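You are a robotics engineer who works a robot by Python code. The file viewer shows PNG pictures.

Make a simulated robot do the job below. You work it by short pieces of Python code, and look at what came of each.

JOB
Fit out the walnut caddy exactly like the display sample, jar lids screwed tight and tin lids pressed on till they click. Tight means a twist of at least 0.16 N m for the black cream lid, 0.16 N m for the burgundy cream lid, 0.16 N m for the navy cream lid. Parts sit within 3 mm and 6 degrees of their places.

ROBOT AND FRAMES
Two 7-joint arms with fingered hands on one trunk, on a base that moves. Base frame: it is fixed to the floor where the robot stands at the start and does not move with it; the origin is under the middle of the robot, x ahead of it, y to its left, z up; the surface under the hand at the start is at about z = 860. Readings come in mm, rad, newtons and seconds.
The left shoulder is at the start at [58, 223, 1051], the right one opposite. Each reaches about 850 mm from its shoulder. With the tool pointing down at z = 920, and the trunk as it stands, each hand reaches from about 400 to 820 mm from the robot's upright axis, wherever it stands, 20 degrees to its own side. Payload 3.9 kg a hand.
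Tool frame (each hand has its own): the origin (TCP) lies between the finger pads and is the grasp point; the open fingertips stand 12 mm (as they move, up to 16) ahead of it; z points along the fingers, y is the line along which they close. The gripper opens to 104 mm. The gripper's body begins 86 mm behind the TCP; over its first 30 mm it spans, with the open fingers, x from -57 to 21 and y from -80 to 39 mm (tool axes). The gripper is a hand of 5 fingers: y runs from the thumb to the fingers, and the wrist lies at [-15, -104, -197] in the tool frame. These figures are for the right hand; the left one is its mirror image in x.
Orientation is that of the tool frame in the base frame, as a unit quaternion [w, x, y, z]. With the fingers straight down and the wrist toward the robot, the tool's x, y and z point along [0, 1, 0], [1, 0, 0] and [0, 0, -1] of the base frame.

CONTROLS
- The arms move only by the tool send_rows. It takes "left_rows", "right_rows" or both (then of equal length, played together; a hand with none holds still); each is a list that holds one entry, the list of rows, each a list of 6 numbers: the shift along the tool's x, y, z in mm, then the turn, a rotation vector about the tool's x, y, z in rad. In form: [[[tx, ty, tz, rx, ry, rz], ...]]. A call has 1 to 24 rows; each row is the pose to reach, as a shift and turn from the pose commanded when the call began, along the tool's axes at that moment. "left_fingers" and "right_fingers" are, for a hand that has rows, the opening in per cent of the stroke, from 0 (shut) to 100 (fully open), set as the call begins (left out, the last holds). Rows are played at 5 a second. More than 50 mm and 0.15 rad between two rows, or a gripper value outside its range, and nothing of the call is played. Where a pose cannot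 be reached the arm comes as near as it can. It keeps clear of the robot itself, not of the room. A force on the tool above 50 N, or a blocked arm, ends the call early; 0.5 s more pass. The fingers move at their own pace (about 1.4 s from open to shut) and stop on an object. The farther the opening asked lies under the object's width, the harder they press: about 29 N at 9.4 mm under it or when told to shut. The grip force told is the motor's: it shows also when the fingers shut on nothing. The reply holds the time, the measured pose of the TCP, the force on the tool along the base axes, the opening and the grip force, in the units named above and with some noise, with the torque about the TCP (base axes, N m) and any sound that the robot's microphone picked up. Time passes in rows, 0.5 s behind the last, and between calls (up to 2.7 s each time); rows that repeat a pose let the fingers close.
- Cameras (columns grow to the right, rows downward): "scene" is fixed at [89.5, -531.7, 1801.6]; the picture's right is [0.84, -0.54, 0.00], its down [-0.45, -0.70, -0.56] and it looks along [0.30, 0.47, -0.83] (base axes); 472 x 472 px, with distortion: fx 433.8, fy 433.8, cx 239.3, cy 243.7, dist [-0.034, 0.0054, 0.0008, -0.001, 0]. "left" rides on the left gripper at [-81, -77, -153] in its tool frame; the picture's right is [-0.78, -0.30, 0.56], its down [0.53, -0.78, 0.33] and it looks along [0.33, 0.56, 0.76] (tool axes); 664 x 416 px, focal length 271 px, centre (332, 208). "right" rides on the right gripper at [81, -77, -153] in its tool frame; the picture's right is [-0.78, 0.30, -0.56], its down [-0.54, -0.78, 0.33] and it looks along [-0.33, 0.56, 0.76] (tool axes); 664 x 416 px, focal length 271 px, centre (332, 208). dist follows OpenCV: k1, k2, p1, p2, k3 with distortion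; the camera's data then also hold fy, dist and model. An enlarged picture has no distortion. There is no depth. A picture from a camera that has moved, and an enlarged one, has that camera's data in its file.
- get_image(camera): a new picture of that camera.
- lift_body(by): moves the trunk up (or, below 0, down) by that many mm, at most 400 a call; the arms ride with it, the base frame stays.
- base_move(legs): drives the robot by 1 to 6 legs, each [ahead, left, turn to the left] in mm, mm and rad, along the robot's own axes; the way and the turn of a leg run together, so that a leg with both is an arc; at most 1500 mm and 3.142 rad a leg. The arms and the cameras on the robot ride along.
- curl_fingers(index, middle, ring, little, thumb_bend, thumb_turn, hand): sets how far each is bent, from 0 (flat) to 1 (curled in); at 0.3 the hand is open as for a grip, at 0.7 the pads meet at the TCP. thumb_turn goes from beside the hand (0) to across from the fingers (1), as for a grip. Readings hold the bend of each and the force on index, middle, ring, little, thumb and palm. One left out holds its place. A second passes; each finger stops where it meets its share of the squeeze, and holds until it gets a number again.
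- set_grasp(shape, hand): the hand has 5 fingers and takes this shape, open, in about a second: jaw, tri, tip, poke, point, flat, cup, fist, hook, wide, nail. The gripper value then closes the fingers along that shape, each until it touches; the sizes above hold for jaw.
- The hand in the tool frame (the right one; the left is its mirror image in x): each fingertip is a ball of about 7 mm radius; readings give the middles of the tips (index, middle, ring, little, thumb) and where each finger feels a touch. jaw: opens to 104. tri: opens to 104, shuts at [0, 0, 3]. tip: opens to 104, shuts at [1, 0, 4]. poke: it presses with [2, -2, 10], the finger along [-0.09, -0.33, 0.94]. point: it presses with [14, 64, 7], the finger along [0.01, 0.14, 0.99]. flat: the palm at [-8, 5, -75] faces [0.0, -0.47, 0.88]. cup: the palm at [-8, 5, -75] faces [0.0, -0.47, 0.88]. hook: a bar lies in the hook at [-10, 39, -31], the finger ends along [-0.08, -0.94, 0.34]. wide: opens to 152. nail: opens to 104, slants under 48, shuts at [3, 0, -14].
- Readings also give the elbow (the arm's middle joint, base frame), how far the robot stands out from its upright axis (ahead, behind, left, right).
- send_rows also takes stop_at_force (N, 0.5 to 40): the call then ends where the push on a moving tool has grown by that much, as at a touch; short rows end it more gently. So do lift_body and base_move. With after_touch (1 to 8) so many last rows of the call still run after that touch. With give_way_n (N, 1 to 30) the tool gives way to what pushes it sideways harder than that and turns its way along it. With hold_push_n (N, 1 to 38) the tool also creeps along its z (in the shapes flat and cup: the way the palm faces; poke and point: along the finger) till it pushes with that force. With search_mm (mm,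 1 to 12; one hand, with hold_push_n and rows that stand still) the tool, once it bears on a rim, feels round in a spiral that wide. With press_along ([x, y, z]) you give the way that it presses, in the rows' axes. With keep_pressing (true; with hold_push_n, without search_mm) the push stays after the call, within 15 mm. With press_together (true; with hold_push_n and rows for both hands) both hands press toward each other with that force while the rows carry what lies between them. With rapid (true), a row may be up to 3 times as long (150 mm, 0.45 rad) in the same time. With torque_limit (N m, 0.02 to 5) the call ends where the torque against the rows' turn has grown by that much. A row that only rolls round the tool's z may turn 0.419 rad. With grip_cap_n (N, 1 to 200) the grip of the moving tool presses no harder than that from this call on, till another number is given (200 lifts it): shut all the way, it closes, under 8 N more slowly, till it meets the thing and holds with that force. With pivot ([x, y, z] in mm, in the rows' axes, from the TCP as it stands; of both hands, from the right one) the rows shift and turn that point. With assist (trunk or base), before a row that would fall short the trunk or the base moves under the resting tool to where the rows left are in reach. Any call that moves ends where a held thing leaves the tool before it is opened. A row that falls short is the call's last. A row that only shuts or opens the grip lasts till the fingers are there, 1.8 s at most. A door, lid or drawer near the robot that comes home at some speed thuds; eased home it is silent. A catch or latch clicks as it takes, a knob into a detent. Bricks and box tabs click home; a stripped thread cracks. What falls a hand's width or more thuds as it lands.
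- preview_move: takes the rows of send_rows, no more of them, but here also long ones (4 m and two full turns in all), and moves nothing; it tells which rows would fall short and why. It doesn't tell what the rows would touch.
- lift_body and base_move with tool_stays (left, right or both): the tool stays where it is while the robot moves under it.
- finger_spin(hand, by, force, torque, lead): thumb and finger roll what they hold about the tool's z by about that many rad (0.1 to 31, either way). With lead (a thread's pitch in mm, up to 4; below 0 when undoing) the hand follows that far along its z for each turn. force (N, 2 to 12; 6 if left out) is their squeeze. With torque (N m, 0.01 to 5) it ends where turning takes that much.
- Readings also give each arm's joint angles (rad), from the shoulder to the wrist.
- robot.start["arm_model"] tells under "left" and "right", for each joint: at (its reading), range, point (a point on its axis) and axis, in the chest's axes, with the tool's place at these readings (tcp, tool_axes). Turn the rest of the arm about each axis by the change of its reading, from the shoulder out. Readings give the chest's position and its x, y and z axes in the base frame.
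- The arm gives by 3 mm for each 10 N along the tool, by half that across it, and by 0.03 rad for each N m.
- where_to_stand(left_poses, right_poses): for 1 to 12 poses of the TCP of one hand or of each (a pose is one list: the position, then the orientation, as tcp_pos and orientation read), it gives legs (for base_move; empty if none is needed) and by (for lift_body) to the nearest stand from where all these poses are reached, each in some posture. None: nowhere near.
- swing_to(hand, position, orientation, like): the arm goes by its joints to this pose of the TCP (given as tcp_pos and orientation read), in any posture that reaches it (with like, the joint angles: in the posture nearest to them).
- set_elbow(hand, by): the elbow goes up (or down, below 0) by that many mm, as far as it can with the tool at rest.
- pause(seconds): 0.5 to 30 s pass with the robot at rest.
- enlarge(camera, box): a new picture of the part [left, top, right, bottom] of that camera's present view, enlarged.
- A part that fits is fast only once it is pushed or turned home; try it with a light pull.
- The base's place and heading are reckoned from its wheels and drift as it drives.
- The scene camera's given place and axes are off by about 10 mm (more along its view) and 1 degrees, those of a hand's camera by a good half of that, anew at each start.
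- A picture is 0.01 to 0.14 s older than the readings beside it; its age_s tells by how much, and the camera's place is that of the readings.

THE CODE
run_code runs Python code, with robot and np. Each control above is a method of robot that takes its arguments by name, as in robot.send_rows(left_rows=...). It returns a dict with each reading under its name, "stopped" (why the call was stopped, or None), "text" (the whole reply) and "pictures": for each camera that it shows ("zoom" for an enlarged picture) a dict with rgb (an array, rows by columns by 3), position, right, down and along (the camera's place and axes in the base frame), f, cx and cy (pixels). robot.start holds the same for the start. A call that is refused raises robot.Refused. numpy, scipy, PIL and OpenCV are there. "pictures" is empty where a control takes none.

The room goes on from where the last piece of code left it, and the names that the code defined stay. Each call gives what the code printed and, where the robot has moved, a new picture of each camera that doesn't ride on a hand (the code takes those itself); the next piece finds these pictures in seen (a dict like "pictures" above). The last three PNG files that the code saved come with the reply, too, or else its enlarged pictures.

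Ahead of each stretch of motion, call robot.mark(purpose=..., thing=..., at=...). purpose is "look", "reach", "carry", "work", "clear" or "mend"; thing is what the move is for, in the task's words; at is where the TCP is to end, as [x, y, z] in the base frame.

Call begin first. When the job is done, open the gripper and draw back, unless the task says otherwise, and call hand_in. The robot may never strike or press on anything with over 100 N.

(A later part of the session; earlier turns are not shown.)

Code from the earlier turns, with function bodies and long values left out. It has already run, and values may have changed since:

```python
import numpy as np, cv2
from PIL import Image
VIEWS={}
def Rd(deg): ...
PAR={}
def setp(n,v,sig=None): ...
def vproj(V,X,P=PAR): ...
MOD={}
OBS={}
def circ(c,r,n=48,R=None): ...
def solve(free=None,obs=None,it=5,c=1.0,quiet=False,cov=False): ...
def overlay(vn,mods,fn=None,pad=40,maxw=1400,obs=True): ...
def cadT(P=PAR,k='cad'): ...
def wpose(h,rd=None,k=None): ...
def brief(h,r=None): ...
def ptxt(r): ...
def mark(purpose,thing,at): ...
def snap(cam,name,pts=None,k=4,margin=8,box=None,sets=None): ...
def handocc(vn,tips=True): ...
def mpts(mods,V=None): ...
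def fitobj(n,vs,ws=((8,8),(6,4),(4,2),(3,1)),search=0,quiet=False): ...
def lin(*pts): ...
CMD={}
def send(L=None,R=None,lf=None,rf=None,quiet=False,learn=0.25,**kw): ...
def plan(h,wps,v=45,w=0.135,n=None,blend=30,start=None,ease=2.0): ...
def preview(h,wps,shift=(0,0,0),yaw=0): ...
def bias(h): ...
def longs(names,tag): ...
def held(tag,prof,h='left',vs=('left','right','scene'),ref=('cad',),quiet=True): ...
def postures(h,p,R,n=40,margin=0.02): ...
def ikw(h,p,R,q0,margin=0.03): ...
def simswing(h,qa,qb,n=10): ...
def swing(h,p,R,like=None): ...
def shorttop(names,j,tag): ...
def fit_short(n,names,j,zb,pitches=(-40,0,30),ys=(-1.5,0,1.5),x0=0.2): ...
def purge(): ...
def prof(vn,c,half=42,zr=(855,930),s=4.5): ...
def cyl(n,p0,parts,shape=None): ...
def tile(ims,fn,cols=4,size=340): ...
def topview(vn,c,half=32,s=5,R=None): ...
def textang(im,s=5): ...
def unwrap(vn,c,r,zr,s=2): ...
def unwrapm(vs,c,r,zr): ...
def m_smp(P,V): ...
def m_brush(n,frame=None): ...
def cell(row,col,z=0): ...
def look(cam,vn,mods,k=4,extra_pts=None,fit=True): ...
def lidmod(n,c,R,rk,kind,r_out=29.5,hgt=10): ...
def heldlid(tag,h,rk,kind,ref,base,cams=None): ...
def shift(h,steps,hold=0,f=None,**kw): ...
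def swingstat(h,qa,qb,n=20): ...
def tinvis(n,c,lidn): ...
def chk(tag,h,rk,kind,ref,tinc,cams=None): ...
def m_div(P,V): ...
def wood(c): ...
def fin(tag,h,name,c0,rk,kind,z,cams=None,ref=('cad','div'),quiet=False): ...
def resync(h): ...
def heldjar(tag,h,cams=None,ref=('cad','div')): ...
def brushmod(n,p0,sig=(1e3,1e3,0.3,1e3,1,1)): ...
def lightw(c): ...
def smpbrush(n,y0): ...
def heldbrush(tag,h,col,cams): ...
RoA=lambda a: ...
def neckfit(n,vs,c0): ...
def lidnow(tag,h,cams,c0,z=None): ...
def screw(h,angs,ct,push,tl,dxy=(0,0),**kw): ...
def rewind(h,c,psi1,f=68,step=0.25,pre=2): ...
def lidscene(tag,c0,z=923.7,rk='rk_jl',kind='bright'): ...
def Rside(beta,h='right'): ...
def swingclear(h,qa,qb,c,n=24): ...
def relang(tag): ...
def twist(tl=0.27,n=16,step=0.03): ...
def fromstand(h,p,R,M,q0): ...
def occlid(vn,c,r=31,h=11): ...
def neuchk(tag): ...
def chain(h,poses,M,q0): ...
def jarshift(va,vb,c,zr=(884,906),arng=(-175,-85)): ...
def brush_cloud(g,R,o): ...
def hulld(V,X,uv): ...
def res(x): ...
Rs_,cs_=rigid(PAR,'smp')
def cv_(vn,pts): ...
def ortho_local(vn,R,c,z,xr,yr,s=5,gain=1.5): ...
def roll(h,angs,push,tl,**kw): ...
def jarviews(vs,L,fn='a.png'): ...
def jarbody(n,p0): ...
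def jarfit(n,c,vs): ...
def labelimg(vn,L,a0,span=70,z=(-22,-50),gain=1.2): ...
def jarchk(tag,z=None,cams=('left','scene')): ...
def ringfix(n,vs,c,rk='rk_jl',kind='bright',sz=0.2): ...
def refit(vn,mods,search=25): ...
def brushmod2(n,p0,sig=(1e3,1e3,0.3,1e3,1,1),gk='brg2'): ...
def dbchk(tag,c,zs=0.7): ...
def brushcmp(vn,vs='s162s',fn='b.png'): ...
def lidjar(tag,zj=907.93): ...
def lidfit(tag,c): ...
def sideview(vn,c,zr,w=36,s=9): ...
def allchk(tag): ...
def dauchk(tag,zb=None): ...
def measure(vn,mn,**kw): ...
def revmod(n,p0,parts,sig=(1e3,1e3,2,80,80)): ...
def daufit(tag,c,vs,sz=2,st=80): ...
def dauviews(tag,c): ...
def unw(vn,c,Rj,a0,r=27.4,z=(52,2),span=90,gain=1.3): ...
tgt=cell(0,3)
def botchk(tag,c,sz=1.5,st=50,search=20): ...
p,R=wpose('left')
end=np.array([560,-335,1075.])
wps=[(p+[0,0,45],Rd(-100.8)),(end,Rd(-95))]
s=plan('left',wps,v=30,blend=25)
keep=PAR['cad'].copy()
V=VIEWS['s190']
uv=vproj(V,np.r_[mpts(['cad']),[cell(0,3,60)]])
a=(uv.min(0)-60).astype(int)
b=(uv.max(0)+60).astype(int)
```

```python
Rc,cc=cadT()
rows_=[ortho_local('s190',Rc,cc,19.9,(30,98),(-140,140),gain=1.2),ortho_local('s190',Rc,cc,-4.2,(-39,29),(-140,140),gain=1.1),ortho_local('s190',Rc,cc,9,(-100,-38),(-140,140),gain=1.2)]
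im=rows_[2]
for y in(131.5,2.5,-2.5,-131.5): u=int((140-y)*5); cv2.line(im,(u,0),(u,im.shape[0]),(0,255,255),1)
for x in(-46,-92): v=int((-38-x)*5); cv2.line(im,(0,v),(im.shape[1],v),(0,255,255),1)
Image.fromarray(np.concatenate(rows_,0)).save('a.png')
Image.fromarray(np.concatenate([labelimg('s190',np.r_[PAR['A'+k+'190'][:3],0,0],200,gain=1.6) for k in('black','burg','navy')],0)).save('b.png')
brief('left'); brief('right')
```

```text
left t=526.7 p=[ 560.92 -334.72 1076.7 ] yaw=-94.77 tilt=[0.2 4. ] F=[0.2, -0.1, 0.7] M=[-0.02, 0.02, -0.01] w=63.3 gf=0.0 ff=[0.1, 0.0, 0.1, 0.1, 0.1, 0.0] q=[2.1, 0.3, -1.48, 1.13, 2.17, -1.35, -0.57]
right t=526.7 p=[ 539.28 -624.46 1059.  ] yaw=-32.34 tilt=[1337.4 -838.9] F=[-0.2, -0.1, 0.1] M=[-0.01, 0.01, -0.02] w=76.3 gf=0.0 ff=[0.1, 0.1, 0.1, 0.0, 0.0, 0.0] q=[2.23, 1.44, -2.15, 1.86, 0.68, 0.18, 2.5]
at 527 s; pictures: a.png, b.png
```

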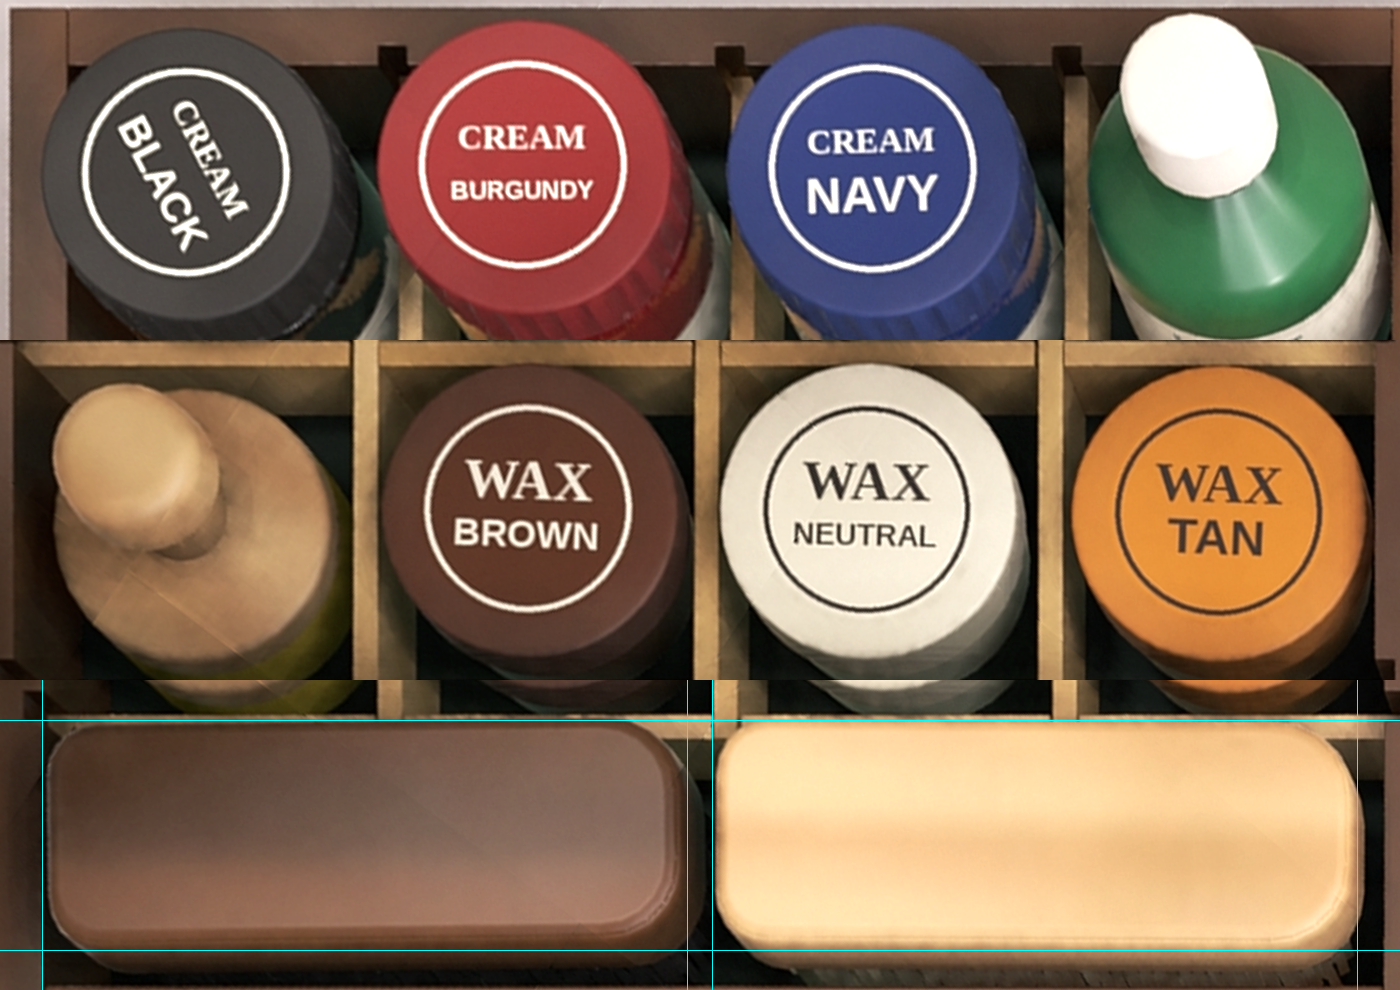

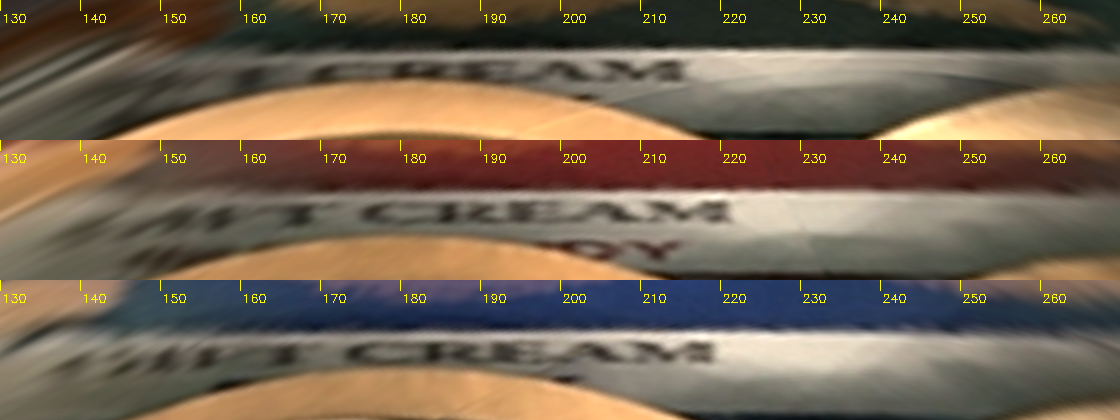

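```python
Ps=np.concatenate([circ(cs_+Rs_@[64,y,0],45,12)[0] for y in(103.45,34.5,-34.5)])
snap('scene','s191',Ps,k=6); ims=[]
for nm,y in(('black',103.45),('burg',34.5),('navy',-34.5)):
    n='Q'+nm; c=cs_+Rs_@[64,y,19.9]; setp(n,np.r_[64,y,19.9],[100,100,0.1])
    MOD[n]=([n],lambda P,V,n=n:circ(cs_+Rs_@P[n],P['rk_jl'][0],60,Rs_),'bright'); fitobj(n,['s191'],search=8,quiet=True); print(nm,PAR[n].round(2),len(OBS[('s191',n)]['idx']))
    ims.append(unw('s191',cs_+Rs_@(PAR[n]-[0,0,49.6]),Rs_,200,r=28.3,z=(27,3),span=60,gain=1.8))
Rc,cc=cadT()
for k in('black','burg','navy'): ims.append(unw('s190',PAR['A'+k+'190'][:3]-[0,0,49.6],Rc,200,r=28.3,z=(27,3),span=60,gain=1.8))
Image.fromarray(cv2.resize(np.concatenate(ims,0),None,fx=1.5,fy=1.5,interpolation=cv2.INTER_CUBIC)).save('a.png')
```

```text
black [ 64.05 103.44  19.9 ] 60
burg [64.04 34.5  19.9 ] 60
navy [ 64.03 -34.43  19.9 ] 60
at 527 s; pictures: a.png
```

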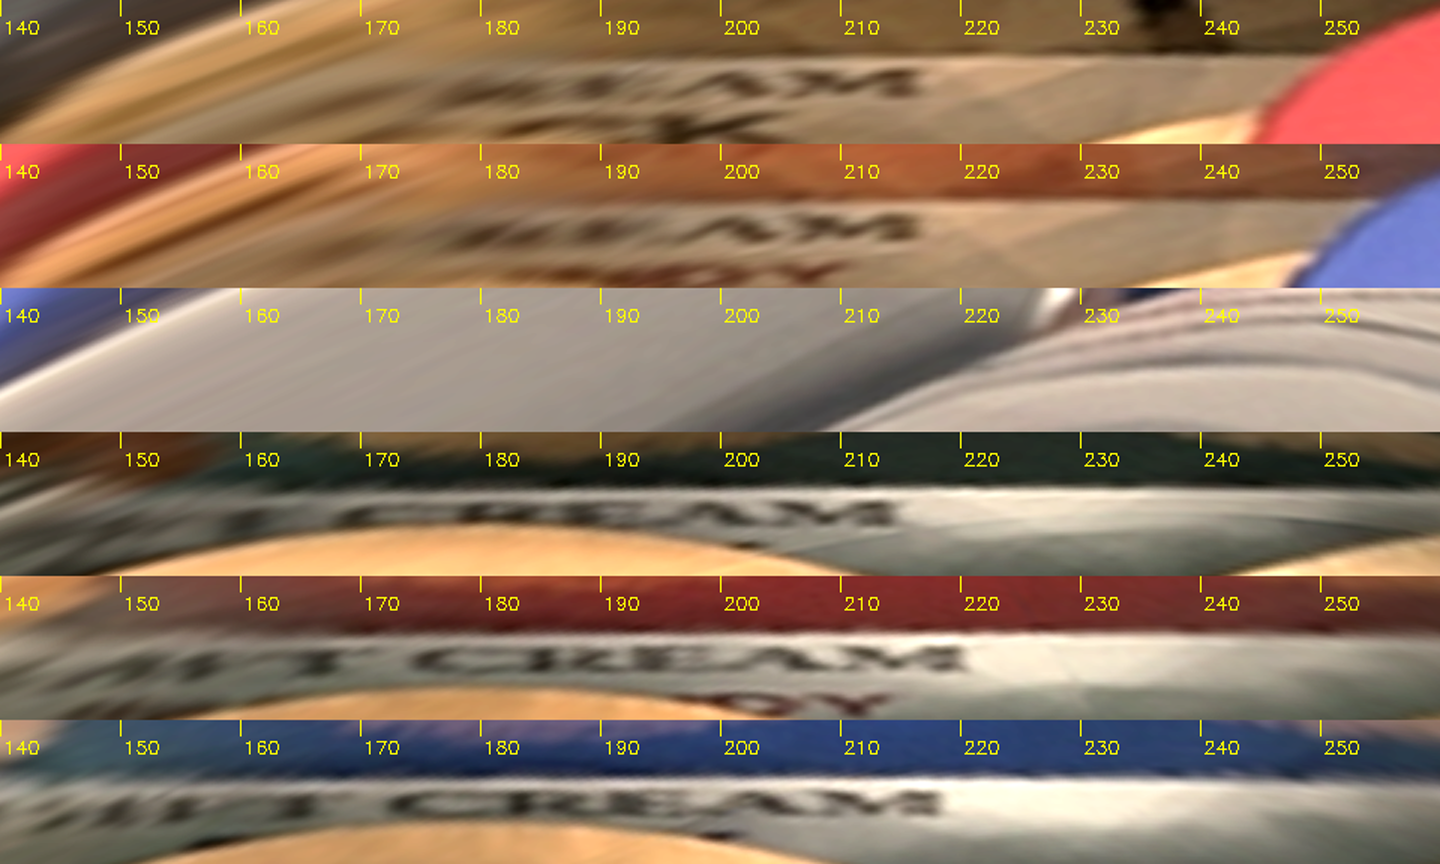

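Request:
hand_in()

```text
Handed in.
```

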